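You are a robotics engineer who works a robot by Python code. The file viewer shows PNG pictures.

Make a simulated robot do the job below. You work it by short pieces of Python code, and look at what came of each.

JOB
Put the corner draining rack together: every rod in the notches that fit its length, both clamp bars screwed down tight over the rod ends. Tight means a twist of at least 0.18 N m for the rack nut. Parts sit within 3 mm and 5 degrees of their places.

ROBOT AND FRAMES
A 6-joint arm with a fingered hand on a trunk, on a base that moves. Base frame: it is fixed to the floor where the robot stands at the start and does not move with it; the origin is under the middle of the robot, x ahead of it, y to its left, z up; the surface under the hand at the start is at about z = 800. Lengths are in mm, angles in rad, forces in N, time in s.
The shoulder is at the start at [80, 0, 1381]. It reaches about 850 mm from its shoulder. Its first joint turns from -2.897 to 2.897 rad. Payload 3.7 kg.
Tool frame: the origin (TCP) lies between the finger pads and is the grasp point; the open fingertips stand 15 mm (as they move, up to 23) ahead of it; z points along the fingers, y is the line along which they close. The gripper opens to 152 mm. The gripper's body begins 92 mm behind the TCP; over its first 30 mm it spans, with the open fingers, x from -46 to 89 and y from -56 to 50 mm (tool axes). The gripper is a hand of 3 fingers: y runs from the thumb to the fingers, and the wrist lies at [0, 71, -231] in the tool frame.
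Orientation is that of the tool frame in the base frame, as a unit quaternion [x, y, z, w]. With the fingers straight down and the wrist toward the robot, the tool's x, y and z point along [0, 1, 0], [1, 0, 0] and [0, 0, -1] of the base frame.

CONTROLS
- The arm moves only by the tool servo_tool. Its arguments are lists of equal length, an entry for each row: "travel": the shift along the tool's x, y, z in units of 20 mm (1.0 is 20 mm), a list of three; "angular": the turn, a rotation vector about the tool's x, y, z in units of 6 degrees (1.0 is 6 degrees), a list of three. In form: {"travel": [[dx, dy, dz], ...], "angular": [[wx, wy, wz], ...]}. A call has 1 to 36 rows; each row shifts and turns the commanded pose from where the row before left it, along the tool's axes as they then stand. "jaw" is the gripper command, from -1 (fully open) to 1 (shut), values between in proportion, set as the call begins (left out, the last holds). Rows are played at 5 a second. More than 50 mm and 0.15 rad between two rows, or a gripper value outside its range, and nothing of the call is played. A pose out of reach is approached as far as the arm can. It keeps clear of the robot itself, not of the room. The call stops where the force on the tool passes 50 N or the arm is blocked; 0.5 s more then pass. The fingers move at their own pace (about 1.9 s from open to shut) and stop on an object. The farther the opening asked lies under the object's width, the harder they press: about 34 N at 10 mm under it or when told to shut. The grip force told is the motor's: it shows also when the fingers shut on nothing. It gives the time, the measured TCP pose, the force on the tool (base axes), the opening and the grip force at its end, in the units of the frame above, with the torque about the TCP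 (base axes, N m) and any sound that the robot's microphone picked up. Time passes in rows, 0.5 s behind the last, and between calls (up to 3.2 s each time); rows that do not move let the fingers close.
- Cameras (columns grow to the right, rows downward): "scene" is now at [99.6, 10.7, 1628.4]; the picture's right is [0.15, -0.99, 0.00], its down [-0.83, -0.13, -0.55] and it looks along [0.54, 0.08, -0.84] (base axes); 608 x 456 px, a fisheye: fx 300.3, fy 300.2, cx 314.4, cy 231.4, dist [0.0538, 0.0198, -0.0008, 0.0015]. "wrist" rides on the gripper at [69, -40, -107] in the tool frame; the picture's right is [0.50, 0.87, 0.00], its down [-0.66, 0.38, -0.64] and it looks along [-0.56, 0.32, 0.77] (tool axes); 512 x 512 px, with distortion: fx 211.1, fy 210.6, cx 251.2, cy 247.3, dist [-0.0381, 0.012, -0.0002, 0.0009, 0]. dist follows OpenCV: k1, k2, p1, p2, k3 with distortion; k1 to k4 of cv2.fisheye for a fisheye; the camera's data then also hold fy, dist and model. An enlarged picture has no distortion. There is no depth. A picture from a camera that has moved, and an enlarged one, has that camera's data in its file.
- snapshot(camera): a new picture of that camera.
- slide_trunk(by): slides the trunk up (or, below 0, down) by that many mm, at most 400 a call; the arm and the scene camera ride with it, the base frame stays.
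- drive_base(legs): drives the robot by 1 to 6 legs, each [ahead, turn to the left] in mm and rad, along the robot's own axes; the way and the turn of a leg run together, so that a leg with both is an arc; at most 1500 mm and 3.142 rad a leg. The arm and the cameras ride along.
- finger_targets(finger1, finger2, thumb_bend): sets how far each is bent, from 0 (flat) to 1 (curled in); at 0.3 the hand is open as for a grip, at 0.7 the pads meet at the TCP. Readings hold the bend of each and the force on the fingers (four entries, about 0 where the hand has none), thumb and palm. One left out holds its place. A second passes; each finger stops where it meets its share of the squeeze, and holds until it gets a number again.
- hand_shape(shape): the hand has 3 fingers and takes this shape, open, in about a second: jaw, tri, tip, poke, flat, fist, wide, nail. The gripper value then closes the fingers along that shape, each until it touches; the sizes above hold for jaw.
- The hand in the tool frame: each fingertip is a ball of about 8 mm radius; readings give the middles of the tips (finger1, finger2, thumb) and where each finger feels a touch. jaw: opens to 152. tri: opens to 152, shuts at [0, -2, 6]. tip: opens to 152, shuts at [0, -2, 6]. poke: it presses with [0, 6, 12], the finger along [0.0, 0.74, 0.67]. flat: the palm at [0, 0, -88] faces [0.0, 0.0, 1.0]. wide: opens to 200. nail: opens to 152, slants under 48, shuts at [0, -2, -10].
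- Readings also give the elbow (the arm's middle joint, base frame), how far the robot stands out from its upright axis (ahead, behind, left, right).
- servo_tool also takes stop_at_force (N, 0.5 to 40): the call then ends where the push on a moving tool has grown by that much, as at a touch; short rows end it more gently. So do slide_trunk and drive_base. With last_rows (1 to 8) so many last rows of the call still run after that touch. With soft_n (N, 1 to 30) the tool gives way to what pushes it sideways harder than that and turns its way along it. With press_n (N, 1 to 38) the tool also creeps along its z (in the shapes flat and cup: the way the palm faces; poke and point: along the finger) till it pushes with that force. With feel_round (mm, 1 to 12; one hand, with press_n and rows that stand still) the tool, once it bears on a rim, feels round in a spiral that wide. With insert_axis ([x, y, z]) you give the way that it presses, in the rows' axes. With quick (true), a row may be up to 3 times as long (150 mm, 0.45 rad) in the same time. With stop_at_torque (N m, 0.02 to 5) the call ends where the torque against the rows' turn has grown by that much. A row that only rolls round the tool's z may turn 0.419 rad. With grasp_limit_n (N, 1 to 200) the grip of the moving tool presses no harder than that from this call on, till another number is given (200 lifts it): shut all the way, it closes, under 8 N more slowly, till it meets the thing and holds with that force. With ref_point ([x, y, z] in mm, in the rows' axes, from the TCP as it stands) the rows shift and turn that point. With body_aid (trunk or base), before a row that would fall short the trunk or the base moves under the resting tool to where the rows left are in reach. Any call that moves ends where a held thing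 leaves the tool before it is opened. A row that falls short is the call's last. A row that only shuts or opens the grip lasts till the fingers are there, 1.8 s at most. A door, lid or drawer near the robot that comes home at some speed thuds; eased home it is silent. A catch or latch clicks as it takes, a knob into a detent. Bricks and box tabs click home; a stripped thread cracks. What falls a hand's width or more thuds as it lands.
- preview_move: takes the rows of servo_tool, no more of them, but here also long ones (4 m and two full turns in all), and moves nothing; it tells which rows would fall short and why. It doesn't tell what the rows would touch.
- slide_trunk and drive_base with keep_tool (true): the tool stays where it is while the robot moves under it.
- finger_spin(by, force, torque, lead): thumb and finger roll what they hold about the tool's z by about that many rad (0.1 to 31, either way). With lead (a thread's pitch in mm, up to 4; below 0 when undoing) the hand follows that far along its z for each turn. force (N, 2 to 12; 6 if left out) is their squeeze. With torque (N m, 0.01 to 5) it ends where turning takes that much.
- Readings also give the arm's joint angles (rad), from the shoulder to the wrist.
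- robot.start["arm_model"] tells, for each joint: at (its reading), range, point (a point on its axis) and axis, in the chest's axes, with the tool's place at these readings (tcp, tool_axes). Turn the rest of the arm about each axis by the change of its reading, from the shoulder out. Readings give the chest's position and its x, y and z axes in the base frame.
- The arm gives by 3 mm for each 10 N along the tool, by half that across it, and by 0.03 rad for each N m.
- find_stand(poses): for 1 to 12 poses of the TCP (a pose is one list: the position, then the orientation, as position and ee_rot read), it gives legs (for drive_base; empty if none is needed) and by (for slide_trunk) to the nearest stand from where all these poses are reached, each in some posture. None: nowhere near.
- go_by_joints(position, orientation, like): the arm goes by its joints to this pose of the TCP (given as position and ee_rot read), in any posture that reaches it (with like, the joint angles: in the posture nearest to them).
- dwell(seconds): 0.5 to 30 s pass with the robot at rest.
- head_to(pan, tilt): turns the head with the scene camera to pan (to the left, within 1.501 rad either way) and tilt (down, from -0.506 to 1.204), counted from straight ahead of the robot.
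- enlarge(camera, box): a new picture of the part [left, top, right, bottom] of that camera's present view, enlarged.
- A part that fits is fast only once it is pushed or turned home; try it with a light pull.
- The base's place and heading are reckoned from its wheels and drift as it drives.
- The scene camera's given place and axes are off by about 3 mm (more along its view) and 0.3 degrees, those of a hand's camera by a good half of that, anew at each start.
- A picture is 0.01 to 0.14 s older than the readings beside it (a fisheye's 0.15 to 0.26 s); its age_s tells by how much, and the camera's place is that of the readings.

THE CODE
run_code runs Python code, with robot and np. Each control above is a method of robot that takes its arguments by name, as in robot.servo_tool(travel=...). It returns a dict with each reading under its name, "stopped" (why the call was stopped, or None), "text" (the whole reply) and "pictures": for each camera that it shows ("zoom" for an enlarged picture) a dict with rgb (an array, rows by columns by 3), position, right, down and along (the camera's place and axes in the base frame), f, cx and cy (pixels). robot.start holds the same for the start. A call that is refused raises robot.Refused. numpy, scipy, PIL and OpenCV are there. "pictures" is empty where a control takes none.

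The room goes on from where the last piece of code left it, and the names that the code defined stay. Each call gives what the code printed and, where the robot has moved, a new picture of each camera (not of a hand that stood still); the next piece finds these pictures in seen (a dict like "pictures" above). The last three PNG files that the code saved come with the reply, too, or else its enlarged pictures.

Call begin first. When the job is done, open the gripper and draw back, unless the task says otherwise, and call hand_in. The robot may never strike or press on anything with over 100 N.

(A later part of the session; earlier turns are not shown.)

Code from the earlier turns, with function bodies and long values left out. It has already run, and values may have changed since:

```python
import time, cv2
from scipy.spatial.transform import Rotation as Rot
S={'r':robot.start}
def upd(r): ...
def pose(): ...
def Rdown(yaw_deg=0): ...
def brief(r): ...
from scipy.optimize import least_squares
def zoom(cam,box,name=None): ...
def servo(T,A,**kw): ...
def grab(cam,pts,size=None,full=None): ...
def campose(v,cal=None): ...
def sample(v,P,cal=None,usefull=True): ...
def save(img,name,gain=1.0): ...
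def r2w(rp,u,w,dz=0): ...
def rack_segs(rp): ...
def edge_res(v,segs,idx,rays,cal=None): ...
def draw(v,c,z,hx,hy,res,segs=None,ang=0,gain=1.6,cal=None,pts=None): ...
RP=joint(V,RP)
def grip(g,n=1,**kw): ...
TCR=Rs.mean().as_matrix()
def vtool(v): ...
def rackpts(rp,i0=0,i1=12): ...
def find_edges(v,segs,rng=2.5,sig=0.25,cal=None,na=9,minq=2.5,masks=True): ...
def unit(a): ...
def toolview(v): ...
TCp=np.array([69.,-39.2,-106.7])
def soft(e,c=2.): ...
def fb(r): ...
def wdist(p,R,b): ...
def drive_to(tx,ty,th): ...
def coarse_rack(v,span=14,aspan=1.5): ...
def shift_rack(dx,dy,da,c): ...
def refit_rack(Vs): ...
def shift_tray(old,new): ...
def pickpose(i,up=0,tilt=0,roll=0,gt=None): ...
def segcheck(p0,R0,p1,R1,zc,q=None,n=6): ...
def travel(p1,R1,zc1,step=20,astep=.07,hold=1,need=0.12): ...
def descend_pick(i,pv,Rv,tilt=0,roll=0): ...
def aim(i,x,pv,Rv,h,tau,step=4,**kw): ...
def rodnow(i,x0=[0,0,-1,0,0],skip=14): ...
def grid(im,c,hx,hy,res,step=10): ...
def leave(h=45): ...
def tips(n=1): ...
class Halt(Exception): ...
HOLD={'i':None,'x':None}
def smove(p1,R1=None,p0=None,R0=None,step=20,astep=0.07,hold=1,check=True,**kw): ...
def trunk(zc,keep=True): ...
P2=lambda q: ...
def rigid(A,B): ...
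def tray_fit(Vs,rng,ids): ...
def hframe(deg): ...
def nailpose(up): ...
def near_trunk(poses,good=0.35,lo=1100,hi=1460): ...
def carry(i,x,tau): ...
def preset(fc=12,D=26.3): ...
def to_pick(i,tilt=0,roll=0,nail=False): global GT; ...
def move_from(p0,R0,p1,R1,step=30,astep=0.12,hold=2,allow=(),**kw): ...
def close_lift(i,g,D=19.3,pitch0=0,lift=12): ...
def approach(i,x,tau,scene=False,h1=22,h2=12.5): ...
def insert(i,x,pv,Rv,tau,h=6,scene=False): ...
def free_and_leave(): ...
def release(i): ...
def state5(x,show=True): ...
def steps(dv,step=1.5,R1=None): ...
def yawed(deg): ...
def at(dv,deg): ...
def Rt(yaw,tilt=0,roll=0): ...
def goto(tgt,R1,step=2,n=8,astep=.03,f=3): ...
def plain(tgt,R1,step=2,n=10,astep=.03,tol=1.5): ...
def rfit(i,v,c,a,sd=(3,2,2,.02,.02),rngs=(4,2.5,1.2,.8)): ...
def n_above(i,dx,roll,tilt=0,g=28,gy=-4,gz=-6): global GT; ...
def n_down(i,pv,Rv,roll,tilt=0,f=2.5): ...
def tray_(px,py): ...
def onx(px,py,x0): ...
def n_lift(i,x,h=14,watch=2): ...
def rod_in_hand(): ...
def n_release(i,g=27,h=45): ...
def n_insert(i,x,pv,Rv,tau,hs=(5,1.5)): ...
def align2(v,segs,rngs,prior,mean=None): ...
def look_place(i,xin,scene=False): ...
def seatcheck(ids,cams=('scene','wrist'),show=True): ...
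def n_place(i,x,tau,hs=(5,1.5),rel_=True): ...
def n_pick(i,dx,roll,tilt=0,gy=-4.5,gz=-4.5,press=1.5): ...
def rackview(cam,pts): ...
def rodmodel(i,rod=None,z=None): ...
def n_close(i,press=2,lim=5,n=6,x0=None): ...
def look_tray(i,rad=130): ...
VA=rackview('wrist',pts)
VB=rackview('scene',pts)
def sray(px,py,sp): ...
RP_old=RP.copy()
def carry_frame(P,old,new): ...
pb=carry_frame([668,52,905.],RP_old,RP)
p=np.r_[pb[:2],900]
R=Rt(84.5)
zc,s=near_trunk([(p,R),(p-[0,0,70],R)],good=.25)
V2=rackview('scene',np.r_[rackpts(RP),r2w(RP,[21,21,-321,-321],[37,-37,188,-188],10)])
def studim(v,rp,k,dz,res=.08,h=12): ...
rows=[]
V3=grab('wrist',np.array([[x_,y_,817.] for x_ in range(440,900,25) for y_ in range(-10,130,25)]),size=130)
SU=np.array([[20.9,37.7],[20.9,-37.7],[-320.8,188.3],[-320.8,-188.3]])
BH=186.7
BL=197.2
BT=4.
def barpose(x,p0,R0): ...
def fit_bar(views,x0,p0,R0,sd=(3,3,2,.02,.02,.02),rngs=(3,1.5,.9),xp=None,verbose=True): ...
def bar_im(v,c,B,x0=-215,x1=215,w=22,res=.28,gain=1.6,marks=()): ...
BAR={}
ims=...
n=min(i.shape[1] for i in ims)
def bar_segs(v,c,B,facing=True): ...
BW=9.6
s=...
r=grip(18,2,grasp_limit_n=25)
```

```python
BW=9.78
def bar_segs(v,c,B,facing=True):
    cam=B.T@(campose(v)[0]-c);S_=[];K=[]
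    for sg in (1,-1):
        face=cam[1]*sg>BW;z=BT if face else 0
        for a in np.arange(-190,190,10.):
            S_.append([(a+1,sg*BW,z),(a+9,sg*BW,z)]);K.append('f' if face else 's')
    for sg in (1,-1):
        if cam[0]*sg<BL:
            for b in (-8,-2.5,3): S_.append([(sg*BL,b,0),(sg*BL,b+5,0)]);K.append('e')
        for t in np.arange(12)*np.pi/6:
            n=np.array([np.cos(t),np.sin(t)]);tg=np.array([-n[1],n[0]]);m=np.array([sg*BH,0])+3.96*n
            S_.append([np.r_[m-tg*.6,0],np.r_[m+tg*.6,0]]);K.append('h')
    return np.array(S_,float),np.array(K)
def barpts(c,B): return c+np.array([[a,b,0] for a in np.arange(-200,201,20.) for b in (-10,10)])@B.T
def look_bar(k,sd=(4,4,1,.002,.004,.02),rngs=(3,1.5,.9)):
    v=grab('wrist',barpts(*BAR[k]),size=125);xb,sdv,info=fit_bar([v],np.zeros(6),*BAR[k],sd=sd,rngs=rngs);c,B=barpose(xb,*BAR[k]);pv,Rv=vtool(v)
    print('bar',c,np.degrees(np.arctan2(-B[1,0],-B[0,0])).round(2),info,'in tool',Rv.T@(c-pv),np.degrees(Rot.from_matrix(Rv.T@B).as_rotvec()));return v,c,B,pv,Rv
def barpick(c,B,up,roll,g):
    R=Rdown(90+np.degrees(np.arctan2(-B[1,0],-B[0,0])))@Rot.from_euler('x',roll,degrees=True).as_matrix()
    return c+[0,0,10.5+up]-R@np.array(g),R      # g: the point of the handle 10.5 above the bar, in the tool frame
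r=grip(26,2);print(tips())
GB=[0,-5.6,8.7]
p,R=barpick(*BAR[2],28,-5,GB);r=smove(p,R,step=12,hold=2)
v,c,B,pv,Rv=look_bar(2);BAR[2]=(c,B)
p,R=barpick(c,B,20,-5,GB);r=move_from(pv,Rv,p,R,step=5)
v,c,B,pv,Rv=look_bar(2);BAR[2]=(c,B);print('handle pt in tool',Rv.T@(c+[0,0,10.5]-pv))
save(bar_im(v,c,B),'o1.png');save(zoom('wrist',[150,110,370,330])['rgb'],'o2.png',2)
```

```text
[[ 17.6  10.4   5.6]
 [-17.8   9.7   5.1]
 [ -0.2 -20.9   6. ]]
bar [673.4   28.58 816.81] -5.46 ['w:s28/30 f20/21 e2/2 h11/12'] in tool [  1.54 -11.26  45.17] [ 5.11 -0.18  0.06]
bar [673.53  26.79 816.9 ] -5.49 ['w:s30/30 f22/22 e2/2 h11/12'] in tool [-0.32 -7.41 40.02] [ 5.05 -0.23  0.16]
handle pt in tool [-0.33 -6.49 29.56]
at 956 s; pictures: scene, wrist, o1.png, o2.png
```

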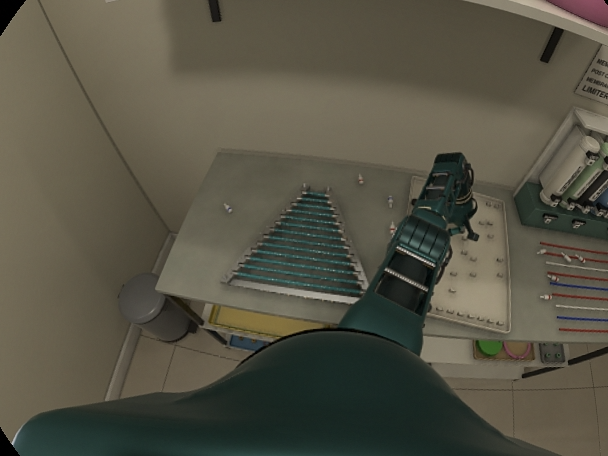

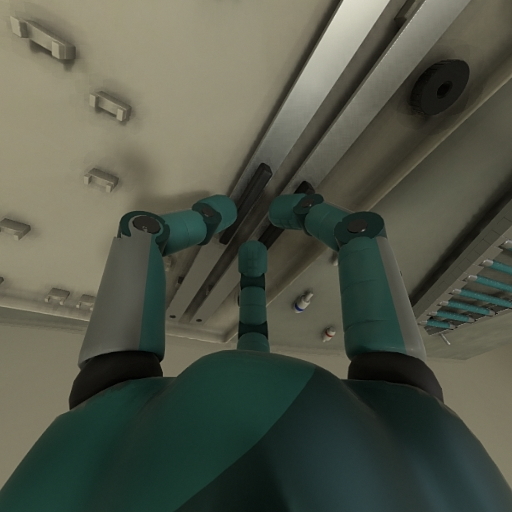

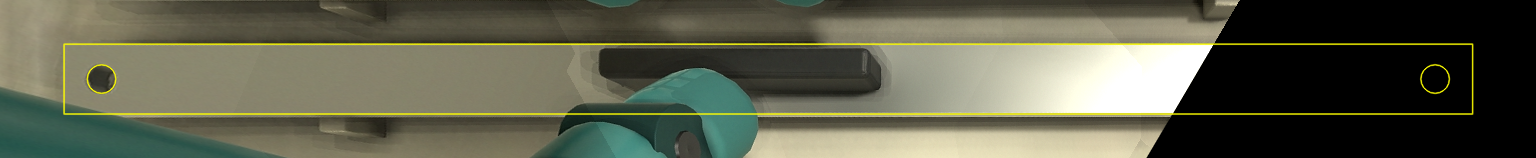

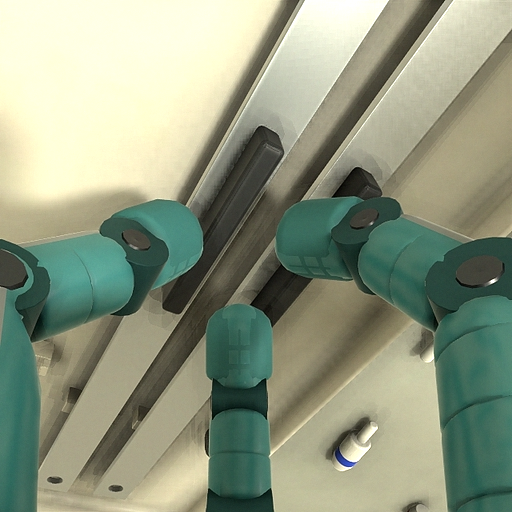

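```python
p,R=barpick(c,B,1.2,-5,GB);r=move_from(pv,Rv,p+[0,0,12],R,step=4,hold=0);r=move_from(p+[0,0,12],R,p,R,step=2.5,stop_at_force=2.5);print(fb(r))
v,c,B,pv,Rv=look_bar(2);BAR[2]=(c,B);hp=Rv.T@(c+[0,0,10.5]-pv);print('handle pt in tool',hp)
assert hp[2]<12.5
r=servo([[0,0,0]]*6,[[0,0,0]]*6,jaw=1,grasp_limit_n=8);print(fb(r))
v,c,B,pv,Rv=look_bar(2)
save(bar_im(v,c,B),'o1.png');save(zoom('wrist',[150,110,370,330])['rgb'],'o2.png',2)
```

```text
gap=24.7 ff=0.1 F=[0.11, -0.15, -0.14] fingers=[0.0, 0.1, 0.0, 0.0, 0.0, 0.0] tips=[[17.6, 10.4, 5.6], [-17.8, 9.7, 5.1], [-0.2, -20.9, 6.0]] touch=None
bar [672.24  28.01 816.08] -5.41 ['w:s26/29 f20/20 e1/1 h7/8'] in tool [ 0.72 -7.8  20.37] [ 5.09 -0.21  0.11]
handle pt in tool [ 0.73 -6.86  9.91]
gap=9.1 ff=8.3 F=[0.32, 0.31, -0.12] fingers=[0.1, 0.1, 0.1, 0.1, 6.8, 0.0] tips=[[5.6, 4.4, 5.0], [-5.5, 3.0, 6.2], [-0.2, -16.9, 6.2]] touch=[None, None, [-0.4, -11.0, 5.7]]
bar [672.67  28.25 815.74] -4.84 ['w:s23/24 f19/19 e1/1 h7/7'] in tool [ 0.42 -7.41 20.24] [ 5.08 -0.18 -0.45]
at 960 s; pictures: scene, wrist, o1.png, o2.png
```

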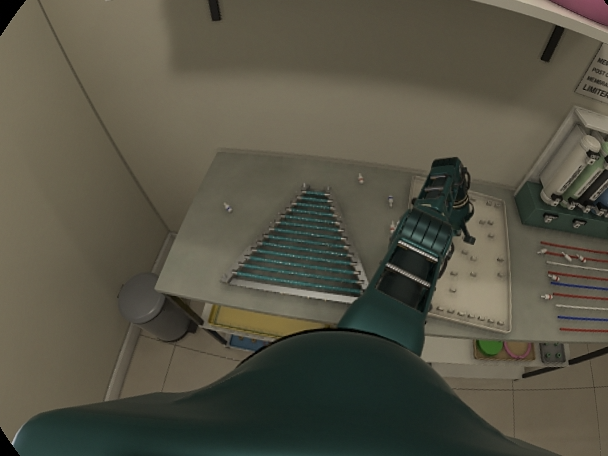

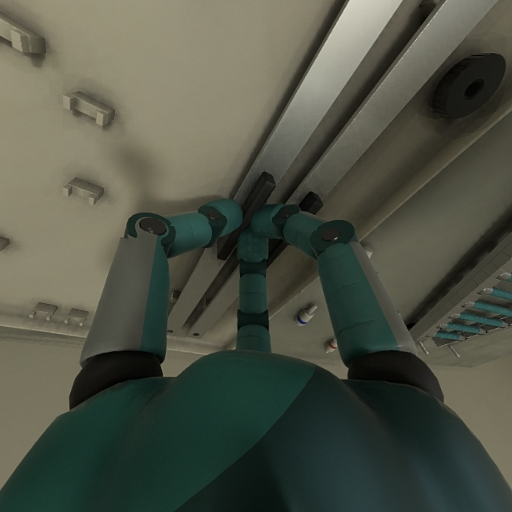

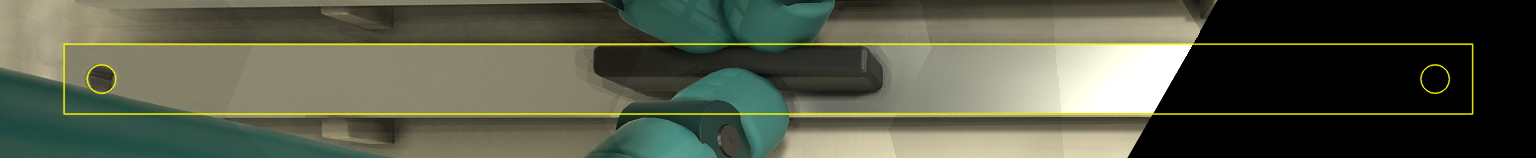

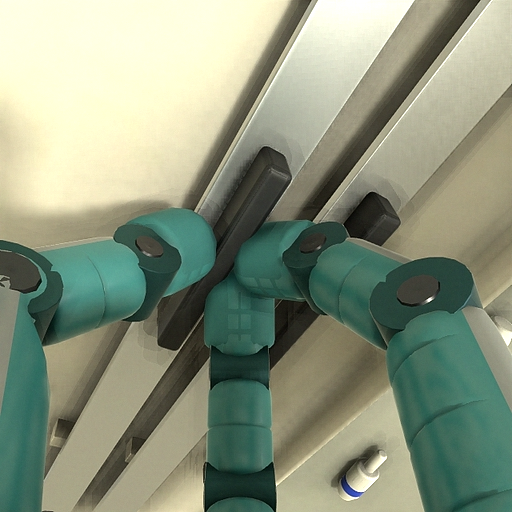

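```python
xb=np.r_[Rv.T@(c-pv),Rot.from_matrix(Rv.T@B).as_rotvec()]
def bar_inhand(x0,sd=(2,2,2,.05,.04,.04),rngs=(4,2.5,1.5,.9)):
    p,R=pose();v=toolview(grab('wrist',barpts(*barpose(x0,p,R)),size=125))
    # fit in a world-like frame so that the edge finder's planes are level
    v2=dict(v);f=dict(v['full']);Q=Rdown(90);f['position']=Q@TCp;f['right'],f['down'],f['along']=(Q@TCR).T;v2['full']=f
    x,sdv,info=fit_bar([v2],x0,np.zeros(3),Q,sd=sd,rngs=rngs);print(S['r']['clock'],'bar in hand',x[:3],np.degrees(x[3:]),info);return x,v2,Q,info
r=servo([[0,0,0]]*4,[[0,0,0]]*4,jaw=1,grasp_limit_n=20);print(fb(r))
p0,R0=pose();r=move_from(p0,R0,p0+[0,0,15],R0,step=2.5,hold=3);print(r['position'],fb(r))
xb,v,Q,info=bar_inhand(xb)
r=upd(robot.dwell(seconds=3));print(fb(r),r['ft_torque'])
xb,v,Q,info=bar_inhand(xb)
save(bar_im(v,*barpose(xb,np.zeros(3),Q)),'o1.png');save(zoom('wrist',[150,110,370,330])['rgb'],'o2.png',2)
```

```text
gap=8.8 ff=19.8 F=[0.28, 0.08, 0.24] fingers=[0.1, 0.0, 0.0, 0.0, 17.3, 0.0] tips=[[6.1, 3.0, 5.5], [-5.5, 2.7, 5.9], [0.3, -17.4, 4.7]] touch=[None, None, [0.0, -10.5, 6.2]]
[674.4, 33.0, 852.0] gap=8.8 ff=20.6 F=[0.04, 0.14, -2.51] fingers=[0.0, 0.0, 0.0, 0.0, 17.1, 0.1] tips=[[6.1, 3.0, 5.5], [-5.5, 2.7, 5.9], [0.3, -17.4, 4.7]] touch=[None, None, [0.0, -11.5, 6.5]]
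963.1 bar in hand [ 0.3  -6.85 19.64] [ 4.69  0.5  -0.09] ['w:s24/24 f19/19 e1/1 h8/8']
gap=8.8 ff=19.4 F=[-0.07, 0.02, -2.45] fingers=[0.1, 0.1, 0.0, 0.1, 17.0, 0.0] tips=[[6.1, 3.0, 5.5], [-5.5, 2.7, 5.9], [0.3, -17.4, 4.7]] touch=[None, None, [0.2, -11.6, 6.5]] [-0.03, -0.01, -0.01]
966.1 bar in hand [ 0.17 -6.91 19.54] [ 4.25  0.56 -0.13] ['w:s23/23 f19/19 e1/1 h7/8']
at 966 s; pictures: scene, wrist, o1.png, o2.png
```

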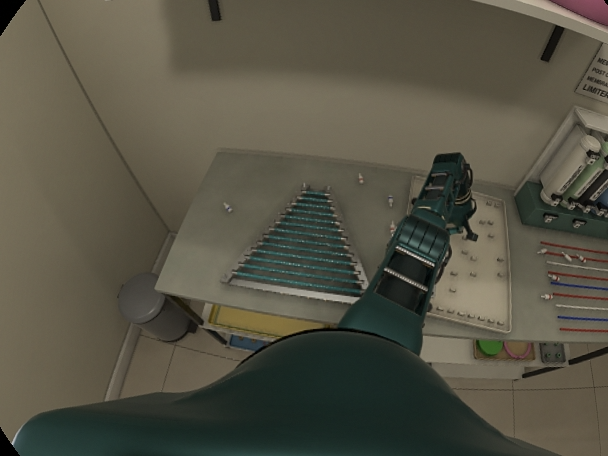

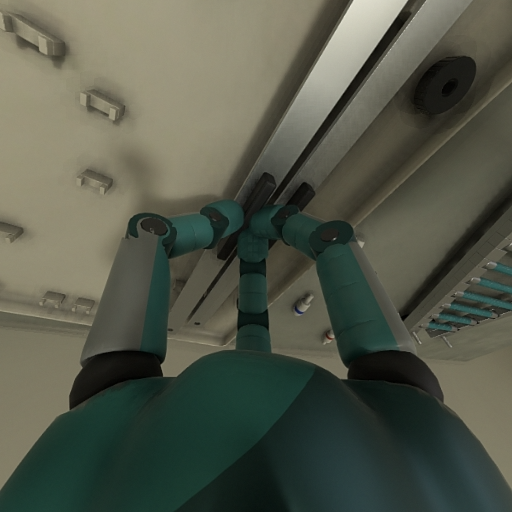

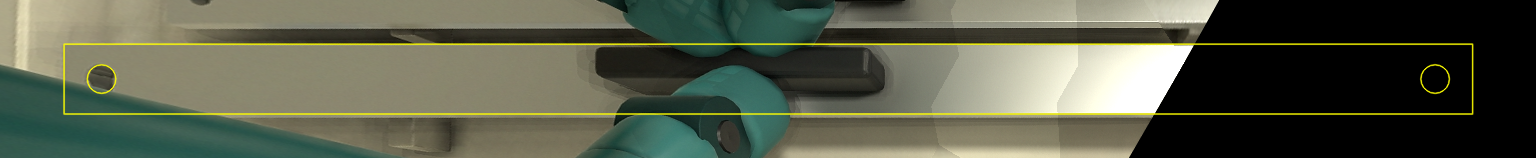

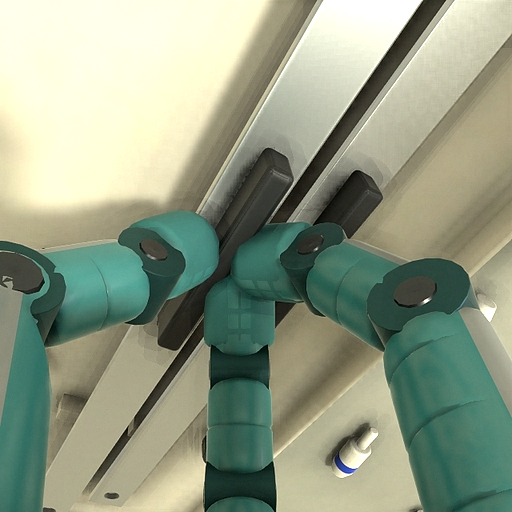

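```python
def bartarget(side):
    f,n=(SU[0],SU[2]) if side=='L' else (SU[1],SU[3]);F_,N_=r2w(RP,*f,4.3),r2w(RP,*n,4.3)
    ax=unit(N_-F_);z=np.array([0,0,-1.]);return (F_+N_)/2,np.column_stack([ax,np.cross(z,ax),z])
def barplace(side,h,x,lean=0):
    c,B=bartarget(side);B=B@Rot.from_euler('y',lean,degrees=True).as_matrix();R=B@Rot.from_rotvec(x[3:]).as_matrix().T;return c+[0,0,h]-R@x[:3],R
def studtops(side): return [r2w(RP,*SU[k],19) for k in ((0,2) if side=='L' else (1,3))]
COVER=set()
def rackview2(cam,pts,skip=()):
    segs,kinds=rack_segs(RP);m=np.array([not(k[1] in skip and k[0]!='outer') for k in kinds]);v=grab(cam,pts,size=100 if cam=='scene' else 125)
    align2(v,segs[m],(3,1.5,1) if cam=='scene' else (2.3,1.3,.8),(0.004,2.5) if cam=='scene' else (.002,1.0));v['segs']=segs[m];return v
def bar_assess(side,x,sd=(2,1,1.5,.03,.015,.015),rngs=(3,1.5,.9),skipw=(),skips=()):
    p,R=pose();c,B=barpose(x,p,R);pts=np.r_[rackpts(RP),barpts(c,B)]
    vs=[rackview2('wrist',pts,skipw),rackview2('scene',pts,skips)];pv,Rv=vtool(vs[0])
    x,sdv,info=fit_bar(vs,x,pv,Rv,sd=sd,rngs=rngs);c,B=barpose(x,pv,Rv);ct,Bt=bartarget(side)
    E=np.array([Bt.T@(c+B@[sg*BH,0,BT]-ct)-[sg*BH,0,BT] for sg in (-1,1)]);E[:,2]*=-1
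    print([v['q'] for v in vs],'inhand',x[:3],np.degrees(x[3:]),info);print('   far hole (along, left, h)',E[0],' near hole',E[1])
    ims=[]
    for v in vs:
        ims.append(bar_im(v,c,B,marks=studtops(side),w=30))
    ims.append(np.hstack([bar_im(vs[0],c,B,-205,-165,14,.08,marks=studtops(side)),bar_im(vs[1],c,B,-205,-165,14,.08,marks=studtops(side)),bar_im(vs[1],c,B,165,207.9,14,.08,marks=studtops(side))]))
    n=min(i.shape[1] for i in ims);save(np.vstack([i[:,:n] for i in ims]),'o1.png')
    return x,pv,Rv,E,vs
HOLD['i']=None
p0,R0=pose();r=smove(np.r_[p0[:2],905],step=7);assert r['position'][2]>898
zc,s=near_trunk([barplace('R',0,xb),barplace('R',60,xb)],good=.3,hi=1470);print(zc,s,barplace('R',56,xb)[0])
r=travel(*barplace('R',56,xb),zc,step=14,astep=.04,hold=2);print(brief(r),fb(r))
xb,v,Q,info=bar_inhand(xb)
r=smove(*barplace('R',40,xb),step=6,hold=3)
xb,pv,Rv,E,vs=bar_assess('R',xb,skipw=(-1,),skips=(-1,))
```

```text
1370.0 0.3208438632793553 [609.86 290.09 904.71]
t=976.2 pos=[609.7, 291.5, 903.2] q=[-0.23, 0.973, 0.035, -0.002] F=[0.3, 0.7, -1.8] T=[0.0, 0.03, -0.02] gap=8.8 ff=19.6 stop=None gap=8.8 ff=19.6 F=[-0.38, -0.3, -2.64] fingers=[0.0, 0.0, 0.1, 0.0, 17.0, 0.0] tips=[[6.1, 3.0, 5.5], [-5.5, 2.7, 5.9], [0.3, -17.4, 4.7]] touch=[None, None, [-0.1, -11.0, 4.8]]
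976.2 bar in hand [-0.16 -6.84 19.47] [4.55 0.88 0.09] ['w:s9/9 f2/2 e1/1 h8/8']
[(40, 0.071, [-1.4, 1.3, -0.2]), (50, 0.039, [0.6, 4.1, 0.1])] inhand [-1.4  -6.45 20.54] [4.8  0.73 0.07] ['w:s7/7 f8/13 e0/0 h8/8', 's:s17/17 f6/6 e0/0 h5/11']
   far hole (along, left, h) [-1.21  1.01 40.  ]  near hole [-1.22  1.51 39.25]
at 978 s; pictures: scene, wrist, o1.png
```

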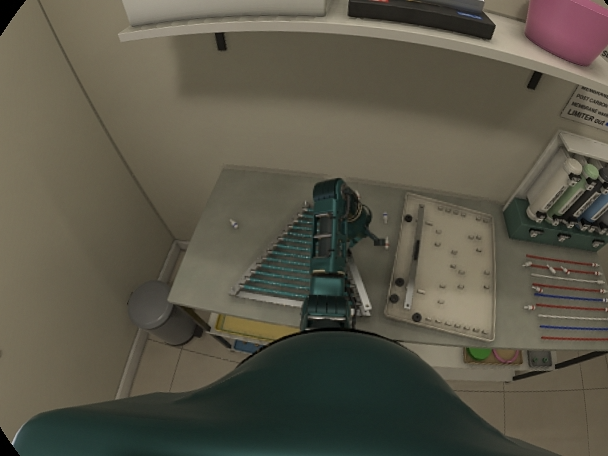

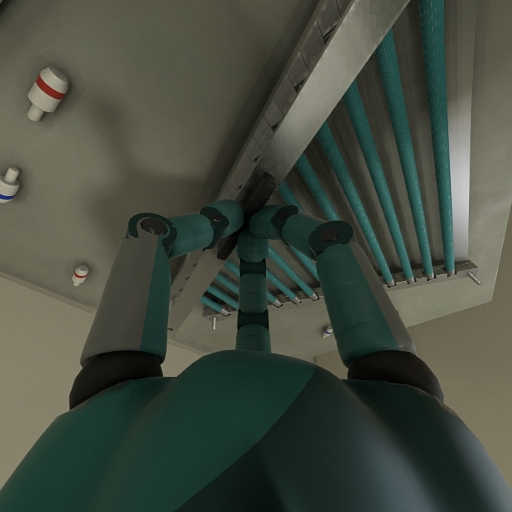

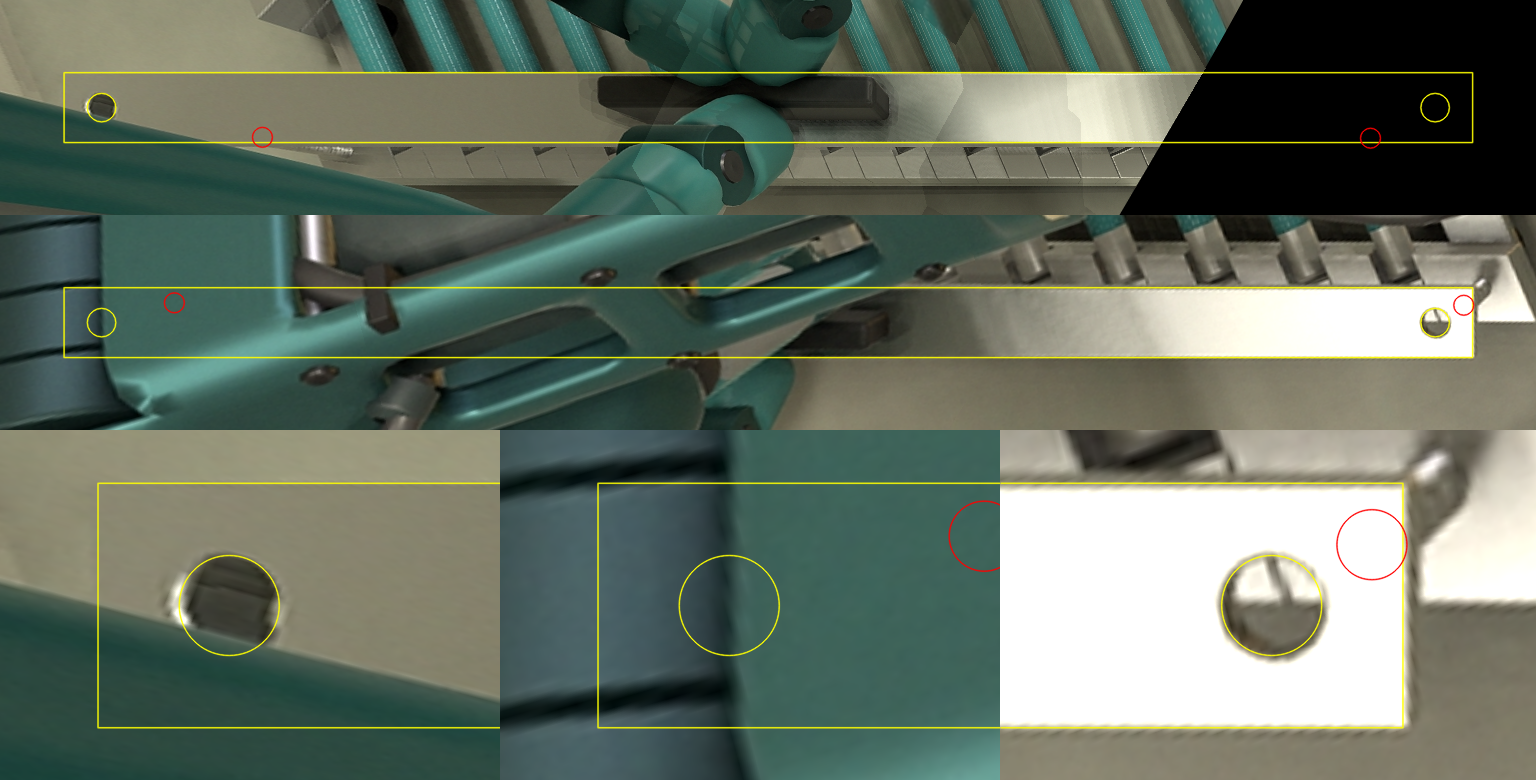

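```python
def bar_aim(side,h,x,pv,Rv,step=3,**kw):
    p,R=barplace(side,h,x);return move_from(pv,Rv,p,R,step=step,astep=.02,hold=3,**kw)
for k in range(3):
    r=bar_aim('R',23,xb,pv,Rv);print(r['mean force'])
    xb,pv,Rv,E,vs=bar_assess('R',xb,skipw=(-1,),skips=(-1,))
    if np.abs(E[:,:2]).max()<0.9: break
```

```text
[-0.3, 0.19, -2.45]
[(41, 0.096, [-1.2, 0.9, -0.2]), (54, 0.047, [1.5, 4.2, 1.0])] inhand [-1.9  -6.63 20.25] [4.36 0.85 0.05] ['w:s6/6 f10/10 e1/1 h8/8', 's:s14/16 f15/15 e0/0 h6/10']
   far hole (along, left, h) [-0.05  1.11 23.19]  near hole [-0.05 -0.16 23.35]
[-0.1, -0.14, -2.73]
[(40, 0.089, [-1.2, 1.2, -1.0]), (50, 0.034, [1.3, 4.3, 0.9])] inhand [-1.74 -6.55 20.74] [4.55 0.63 0.04] ['w:s5/5 f7/8 e1/1 h7/8', 's:s16/16 f15/15 e0/0 h7/10']
   far hole (along, left, h) [-0.3   1.06 23.27]  near hole [-0.31 -0.35 23.43]
[0.1, 0.14, -2.34]
[(38, 0.081, [-1.4, 0.9, -0.0]), (51, 0.042, [-0.7, 4.3, -1.0])] inhand [-1.53 -6.57 20.94] [4.18 0.64 0.2 ] ['w:s5/5 f11/11 e1/1 h7/8', 's:s13/16 f14/14 e0/0 h7/12']
   far hole (along, left, h) [ 0.92 -1.89 21.82]  near hole [ 0.91  0.81 22.49]
at 981 s; pictures: scene, wrist, o1.png
```

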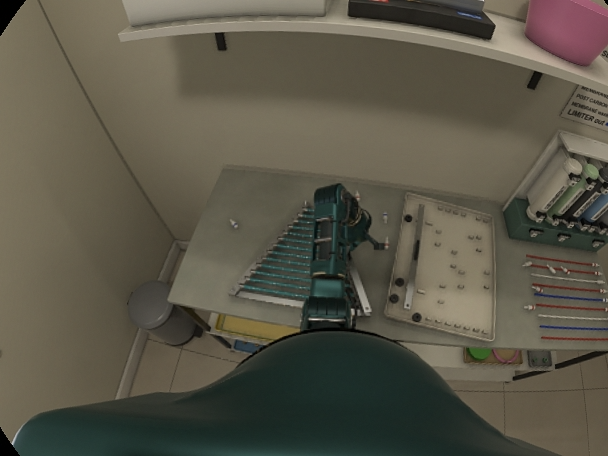

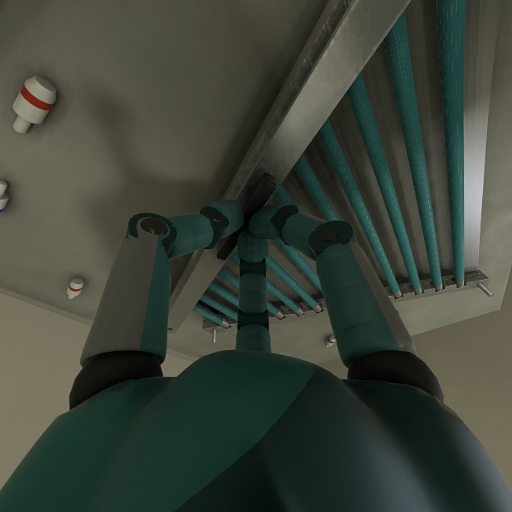

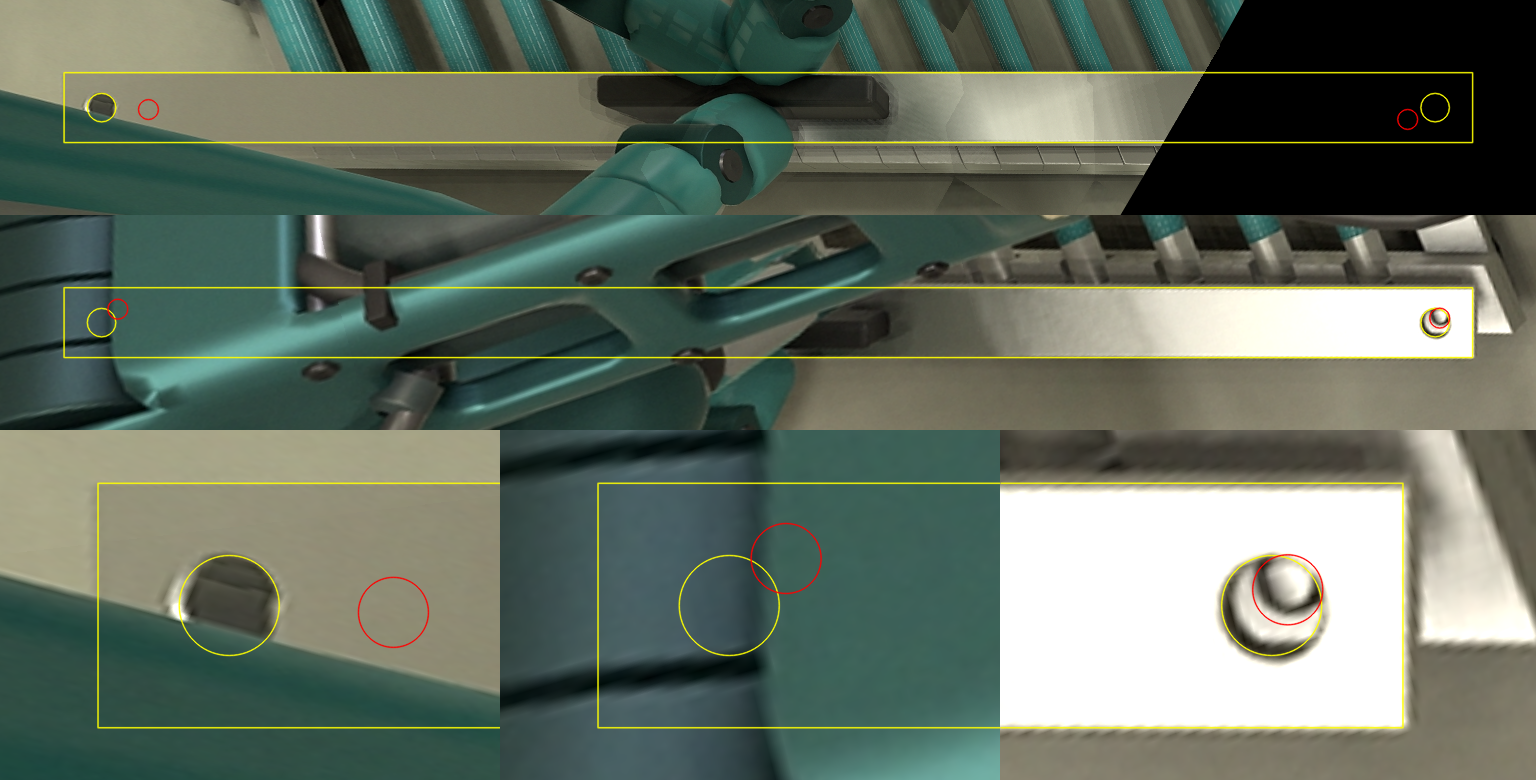

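```python
def bar_aim(side,h,x,pv,Rv,step=3,gain=1,**kw):
    p,R=barplace(side,h,x);rv=Rot.from_matrix(Rv.T@R).as_rotvec()*gain;R1=Rv@Rot.from_rotvec(rv).as_matrix()
    c0=pv+Rv@x[:3];c1=p+R@x[:3];c=np.r_[(c0+(c1-c0)*gain)[:2],c1[2]]
    return move_from(pv,Rv,c-R1@x[:3],R1,step=step,astep=.02,hold=3,**kw)
for k in range(4):
    r=bar_aim('R',21.5,xb,pv,Rv,gain=.5);print(r['mean force'])
    xb,pv,Rv,E,vs=bar_assess('R',xb,skipw=(-1,),skips=(-1,))
    if np.linalg.norm(E[:,:2],axis=1).max()<1.0: break
```

```text
[0.32, -0.13, -2.67]
[(40, 0.099, [-1.1, 1.8, -0.3]), (53, 0.045, [-1.0, 4.6, -0.8])] inhand [-1.57 -6.07 21.67] [4.65 0.7  0.14] ['w:s7/7 f5/13 e1/1 h7/8', 's:s16/16 f11/11 e0/0 h6/11']
   far hole (along, left, h) [ 0.41  0.25 21.56]  near hole [ 0.41 -0.37 19.45]
at 982 s; pictures: scene, wrist, o1.png
```

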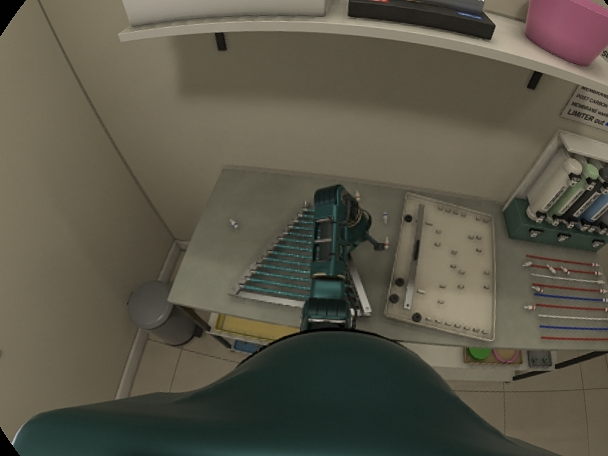

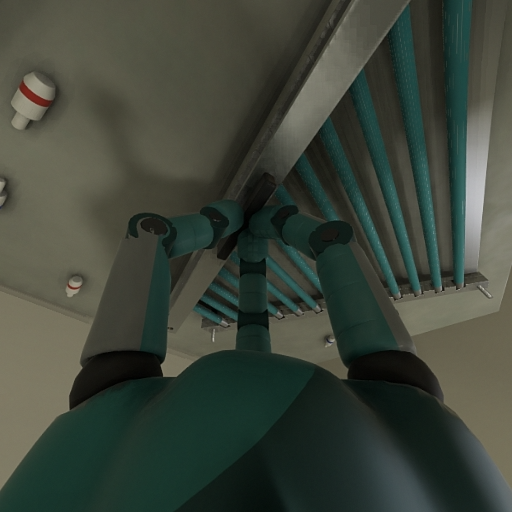

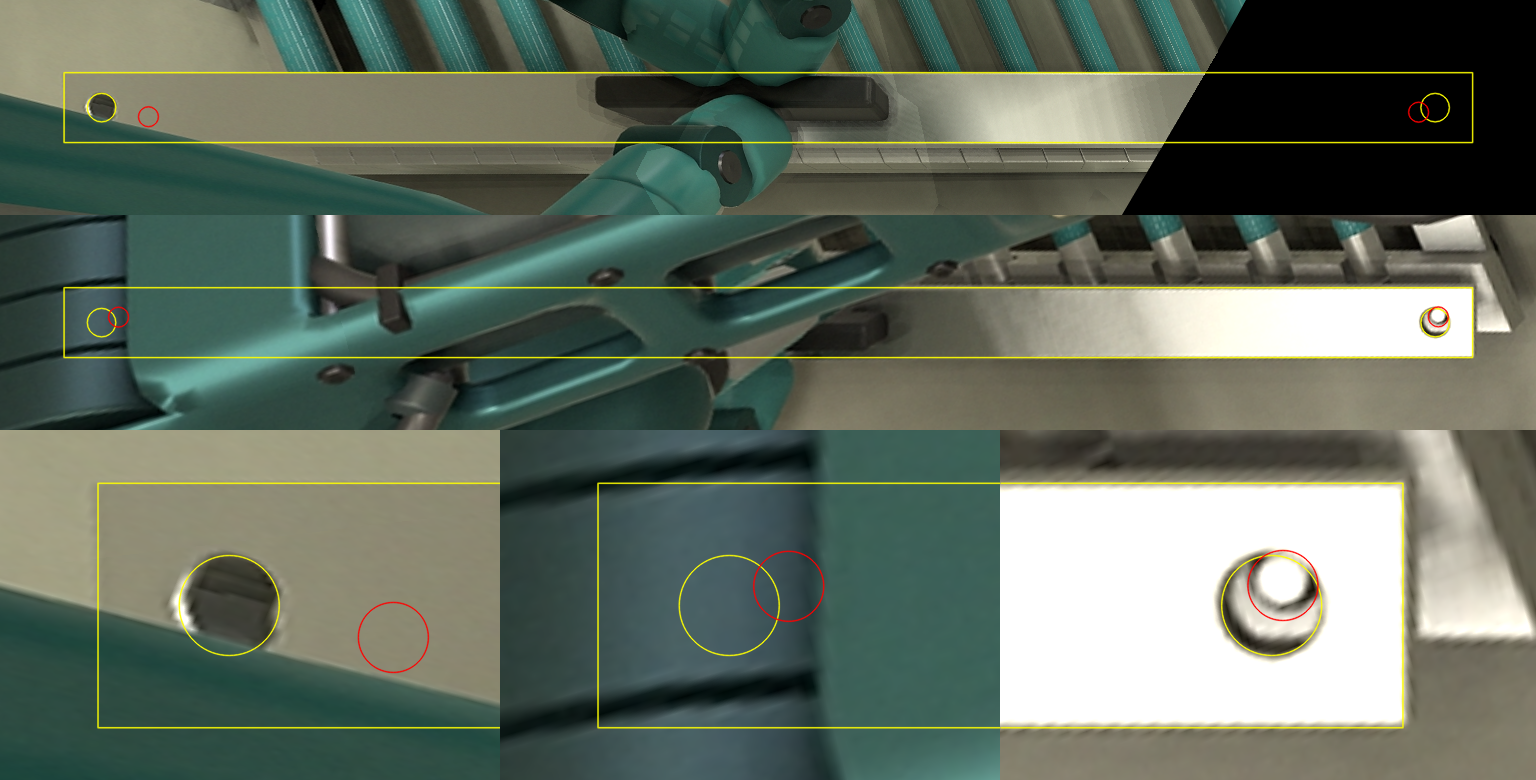

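```python
p0,R0=pose();r=move_from(p0,R0,p0-[0,0,8],R0,step=1.3,hold=3,stop_at_force=2.5);print(r['mean force'],r['ft_torque'])
xb,pv,Rv,E,vs=bar_assess('R',xb,skipw=(-1,),skips=(-1,))
```

```text
[0.06, -0.13, -2.48] [0.0, 0.02, 0.02]
[(39, 0.094, [-0.7, 1.5, -0.4]), (52, 0.067, [3.1, 4.2, 3.1])] inhand [-1.53 -6.62 20.21] [4.4  0.9  0.05] ['w:s8/8 f17/17 e1/1 h7/7', 's:s16/16 f11/11 e0/0 h8/11']
   far hole (along, left, h) [-1.25  0.66 15.49]  near hole [-1.25 -0.82 14.75]
at 985 s; pictures: scene, wrist, o1.png
```

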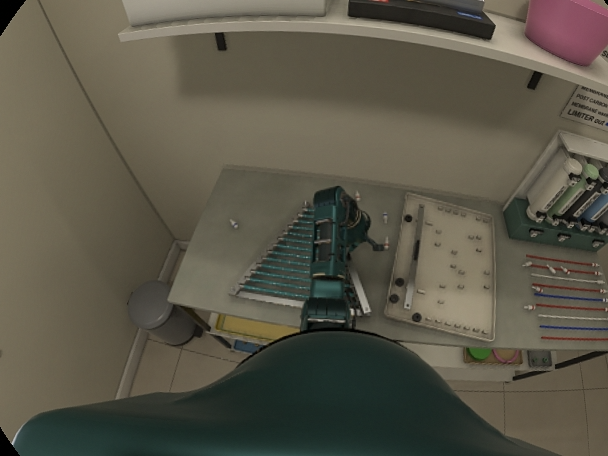

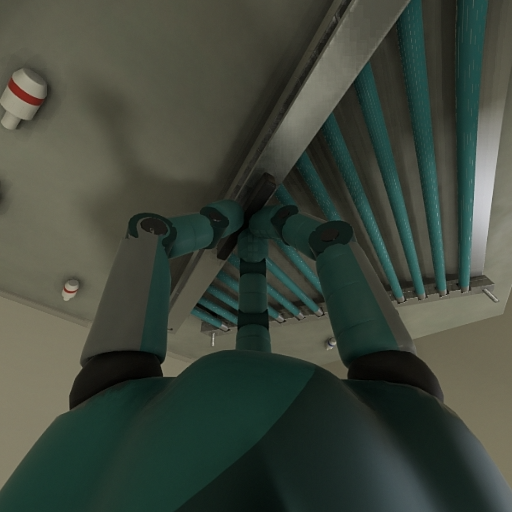

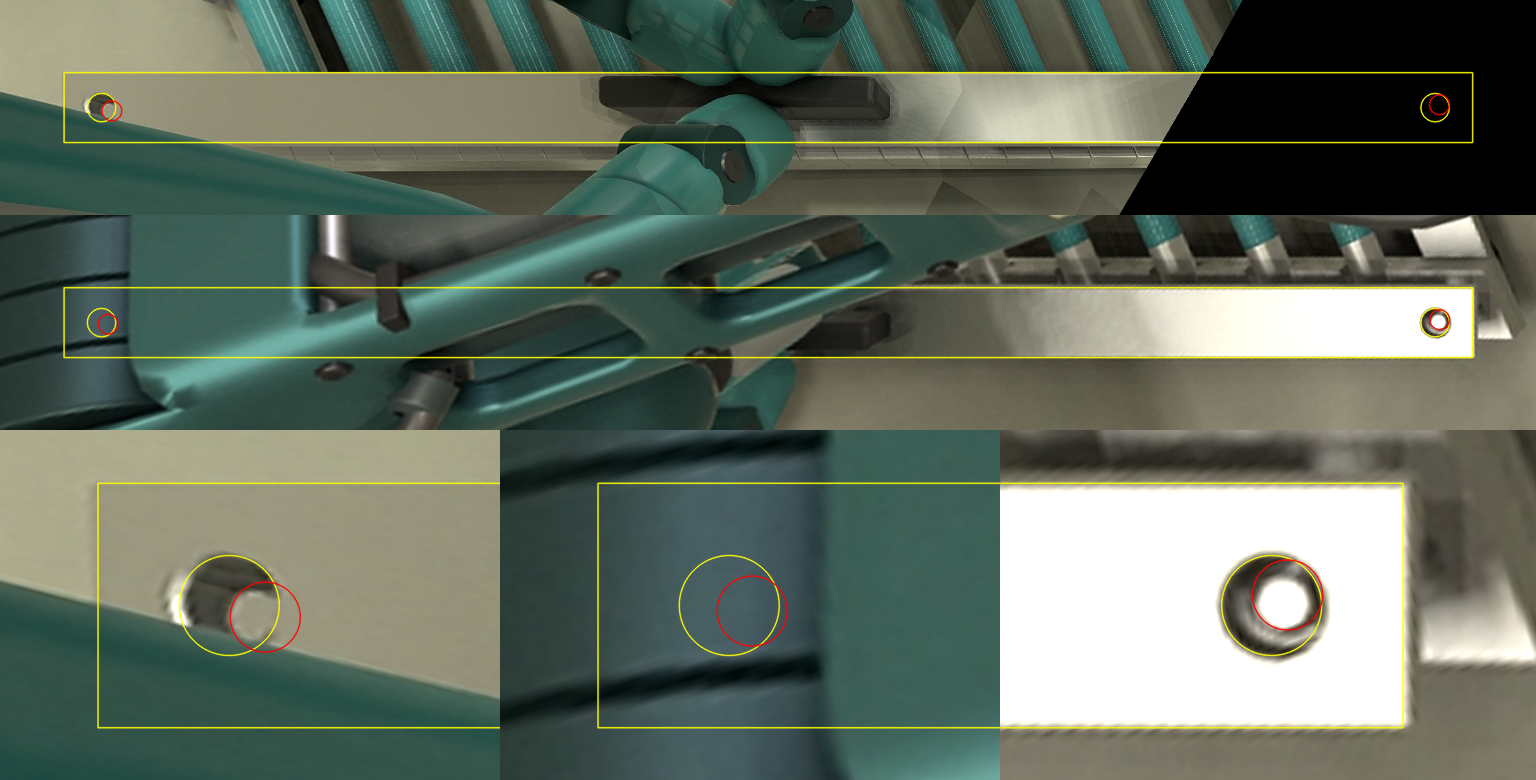

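```python
p0,R0=pose();ct,Bt=bartarget('R');r=move_from(p0,R0,p0-[0,0,16]+Bt[:,0]*.6,R0,step=1.6,hold=3,stop_at_force=2.5);print(r['position'],r.get('mean force',r['force']),r['ft_torque'])
xb,pv,Rv,E,vs=bar_assess('R',xb,skipw=(-1,),skips=(-1,))
```

```text
STOP stopped in row 12: the force on the tool changed by as much as was ask [609.7, 287.8, 849.8]
[609.7, 287.8, 849.8] [-0.7, 0.9, -1.4] [0.02, 0.01, 0.03]
[(14, 0.129, [-1.0, 1.7, -0.0]), (55, 0.056, [-1.6, 4.4, -2.3])] inhand [-1.81 -5.94 22.27] [4.31 0.48 0.31] ['w:s21/22 f0/18 e1/1 h6/6', 's:s15/18 f0/1 e0/0 h7/11']
   far hole (along, left, h) [-0.84  0.31 -0.15]  near hole [-0.86 -0.12 -4.61]
at 988 s; pictures: scene, wrist, o1.png
```

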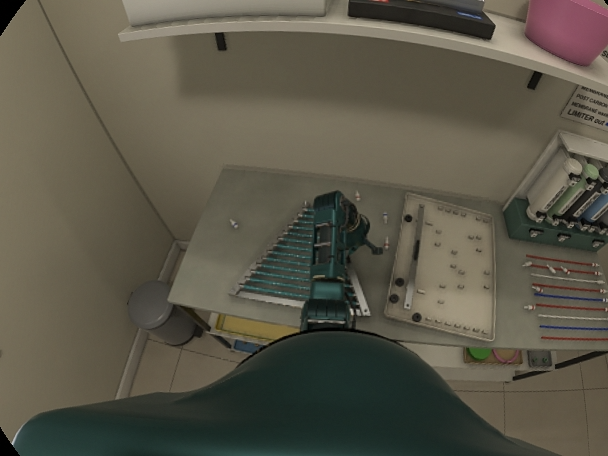

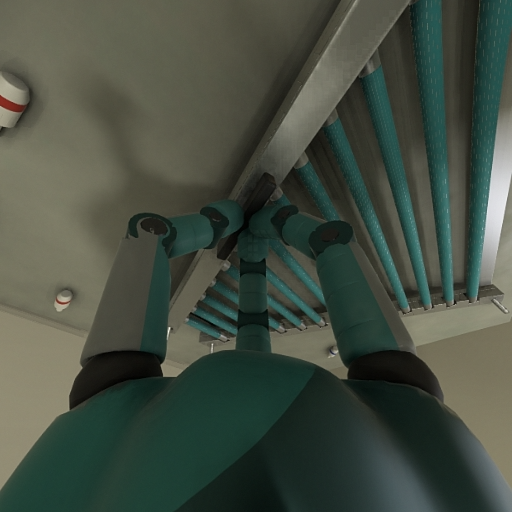

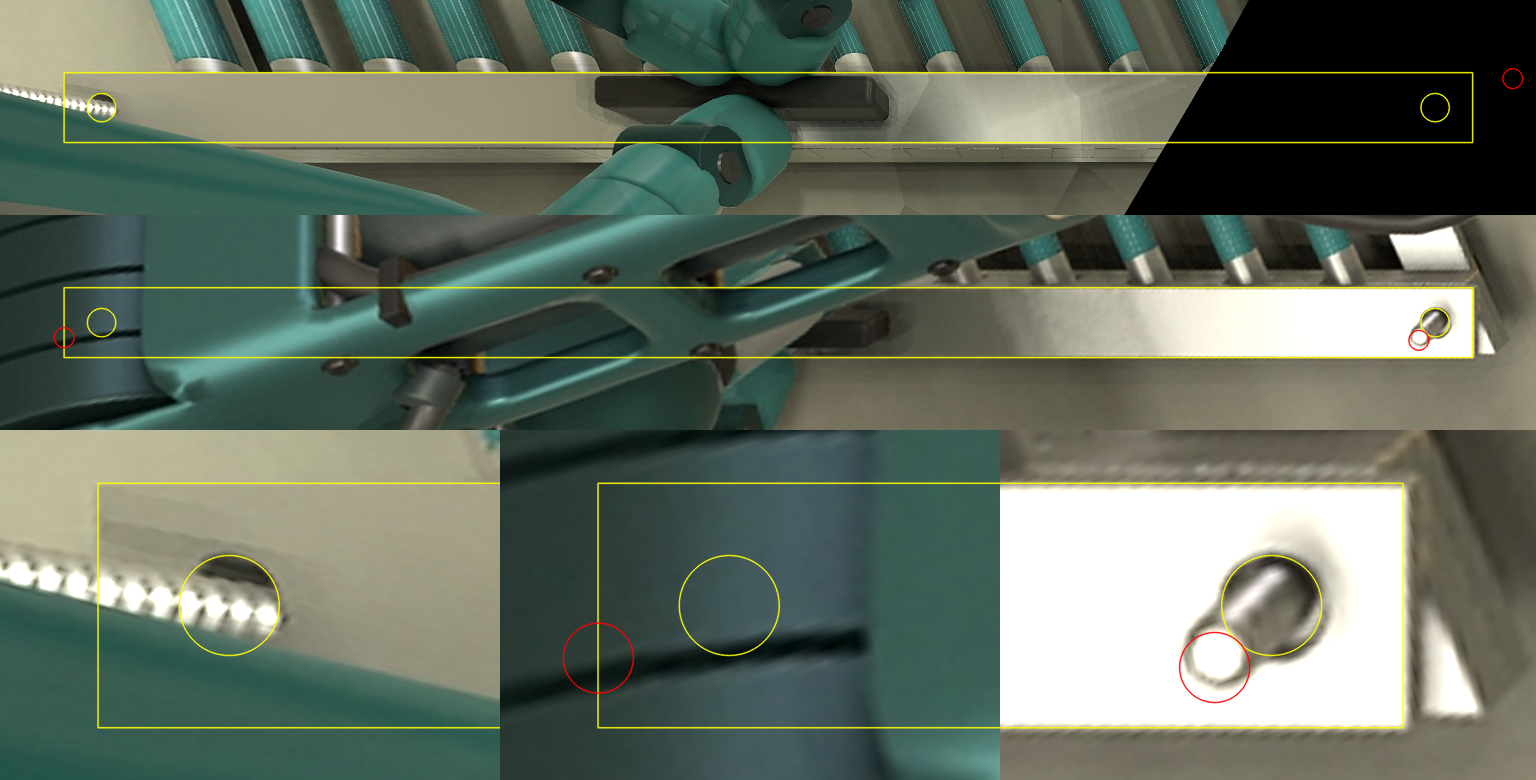

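```python
r=grip(27,4);print(fb(r))
p0,R0=pose();r=move_from(p0,R0,p0+[0,0,22],R0,step=3,hold=0,stop_at_force=3);r=smove(p0+[0,0,55],R0,step=12)
v=rackview2('wrist',np.r_[rackpts(RP),barpts(*bartarget('R'))],(-1,));print(v['q']);save(bar_im(v,*bartarget('R'),w=30,marks=studtops('R')),'o3.png')
p,R=barpick(*BAR[1],60,0,GB);zc,s=near_trunk([(p,R),barpick(*BAR[1],0,0,GB)],good=.25);print(zc,s,p)
r=travel(p,R,zc,step=25)
def bar_pick(k,roll=0):
    p,R=barpick(*BAR[k],28,roll,GB);r=smove(p,R,step=12,hold=2)
    v,c,B,pv,Rv=look_bar(k);BAR[k]=(c,B)
    p,R=barpick(c,B,20,roll,GB);r=move_from(pv,Rv,p,R,step=5)
    v,c,B,pv,Rv=look_bar(k);BAR[k]=(c,B)
    p,R=barpick(c,B,1.0,roll,GB);r=move_from(pv,Rv,p+[0,0,12],R,step=4,hold=0);r=move_from(p+[0,0,12],R,p,R,step=2.5,stop_at_force=2.5);print(fb(r))
    v,c,B,pv,Rv=look_bar(k);BAR[k]=(c,B);hp=Rv.T@(c+[0,0,10.5]-pv);print('handle pt in tool',hp)
    assert hp[2]<12.5
    r=servo([[0,0,0]]*6,[[0,0,0]]*6,jaw=1,grasp_limit_n=8);print(fb(r))
    v,c,B,pv,Rv=look_bar(k);xb=np.r_[Rv.T@(c-pv),Rot.from_matrix(Rv.T@B).as_rotvec()]
    r=servo([[0,0,0]]*4,[[0,0,0]]*4,jaw=1,grasp_limit_n=20);print(fb(r))
    p0,R0=pose();r=move_from(p0,R0,p0+[0,0,15],R0,step=2.5,hold=3);print(r['position'],fb(r))
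    xb,v,Q,info=bar_inhand(xb);r=upd(robot.dwell(seconds=2));xb,v,Q,info=bar_inhand(xb)
    save(bar_im(v,*barpose(xb,np.zeros(3),Q)),'o1.png');return xb
GB=[0,-6.2,8.7]
xb=bar_pick(1)
```

```text
gap=26.7 ff=0.0 F=[-0.07, 0.21, -0.1] fingers=[0.0, 0.0, 0.0, 0.0, 0.1, 0.0] tips=[[19.3, 11.5, 6.3], [-19.5, 11.1, 6.9], [0.9, -22.2, 5.4]] touch=None
(36, 0.148, [-1.2, -0.9, 0.9])
1310.0 0.25817217230411976 [672.88  68.19 895.75]
bar [672.68  61.03 816.69] -5.44 ['w:s30/30 f24/24 e3/3 h11/12'] in tool [ 1.74 -6.27 45.46] [ 0.   -0.19  0.01]
bar [671.29  61.13 816.44] -5.54 ['w:s28/29 f23/23 e3/3 h8/9'] in tool [ 0.49 -6.42 39.52] [ 0.05 -0.26  0.06]
gap=26.7 ff=0.1 F=[-0.01, -0.2, -0.07] fingers=[0.0, 0.0, 0.0, 0.0, 0.0, 0.0] tips=[[19.3, 11.5, 6.3], [-19.5, 11.1, 6.9], [0.9, -22.2, 5.4]] touch=None
bar [671.71  61.21 815.81] -5.54 ['w:s26/27 f23/23 e2/2 h7/9'] in tool [-0.53 -6.13 20.6 ] [ 0.05 -0.2   0.07]
handle pt in tool [-0.55 -6.12 10.1 ]
gap=9.0 ff=8.1 F=[0.01, 0.02, -0.02] fingers=[0.1, 0.0, 0.0, 0.1, 7.3, 0.0] tips=[[5.4, 3.5, 4.8], [-6.4, 3.9, 5.5], [0.5, -16.9, 5.7]] touch=[None, None, [0.7, -11.4, 5.8]]
bar [672.49  61.51 816.22] -5.67 ['w:s23/23 f20/20 e1/1 h5/8'] in tool [-1.41 -5.83 20.92] [ 0.06 -0.28  0.23]
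gap=8.2 ff=20.1 F=[-0.07, -0.17, 0.1] fingers=[0.0, 0.0, 0.1, 0.1, 17.5, 0.0] tips=[[5.7, 3.5, 4.4], [-4.5, 2.9, 4.1], [-0.4, -16.1, 5.8]] touch=[None, None, [-0.2, -10.5, 7.0]]
[671.7, 68.4, 851.4] gap=8.2 ff=20.1 F=[0.12, 0.48, -2.88] fingers=[0.0, 0.1, 0.0, 0.0, 17.5, 0.1] tips=[[5.7, 3.5, 4.4], [-4.5, 2.9, 4.1], [-0.4, -16.1, 5.8]] touch=[None, None, [-0.3, -10.7, 6.1]]
1007.9 bar in hand [-2.05 -5.57 19.89] [ 0.51 -0.16  0.65] ['w:s24/24 f13/19 e0/0 h2/2']
1009.9 bar in hand [-2.65 -5.68 19.47] [1.22 0.04 0.55] ['w:s24/24 f13/18 e0/0 h3/3']
at 1010 s; pictures: scene, wrist, o3.png, o1.png
```

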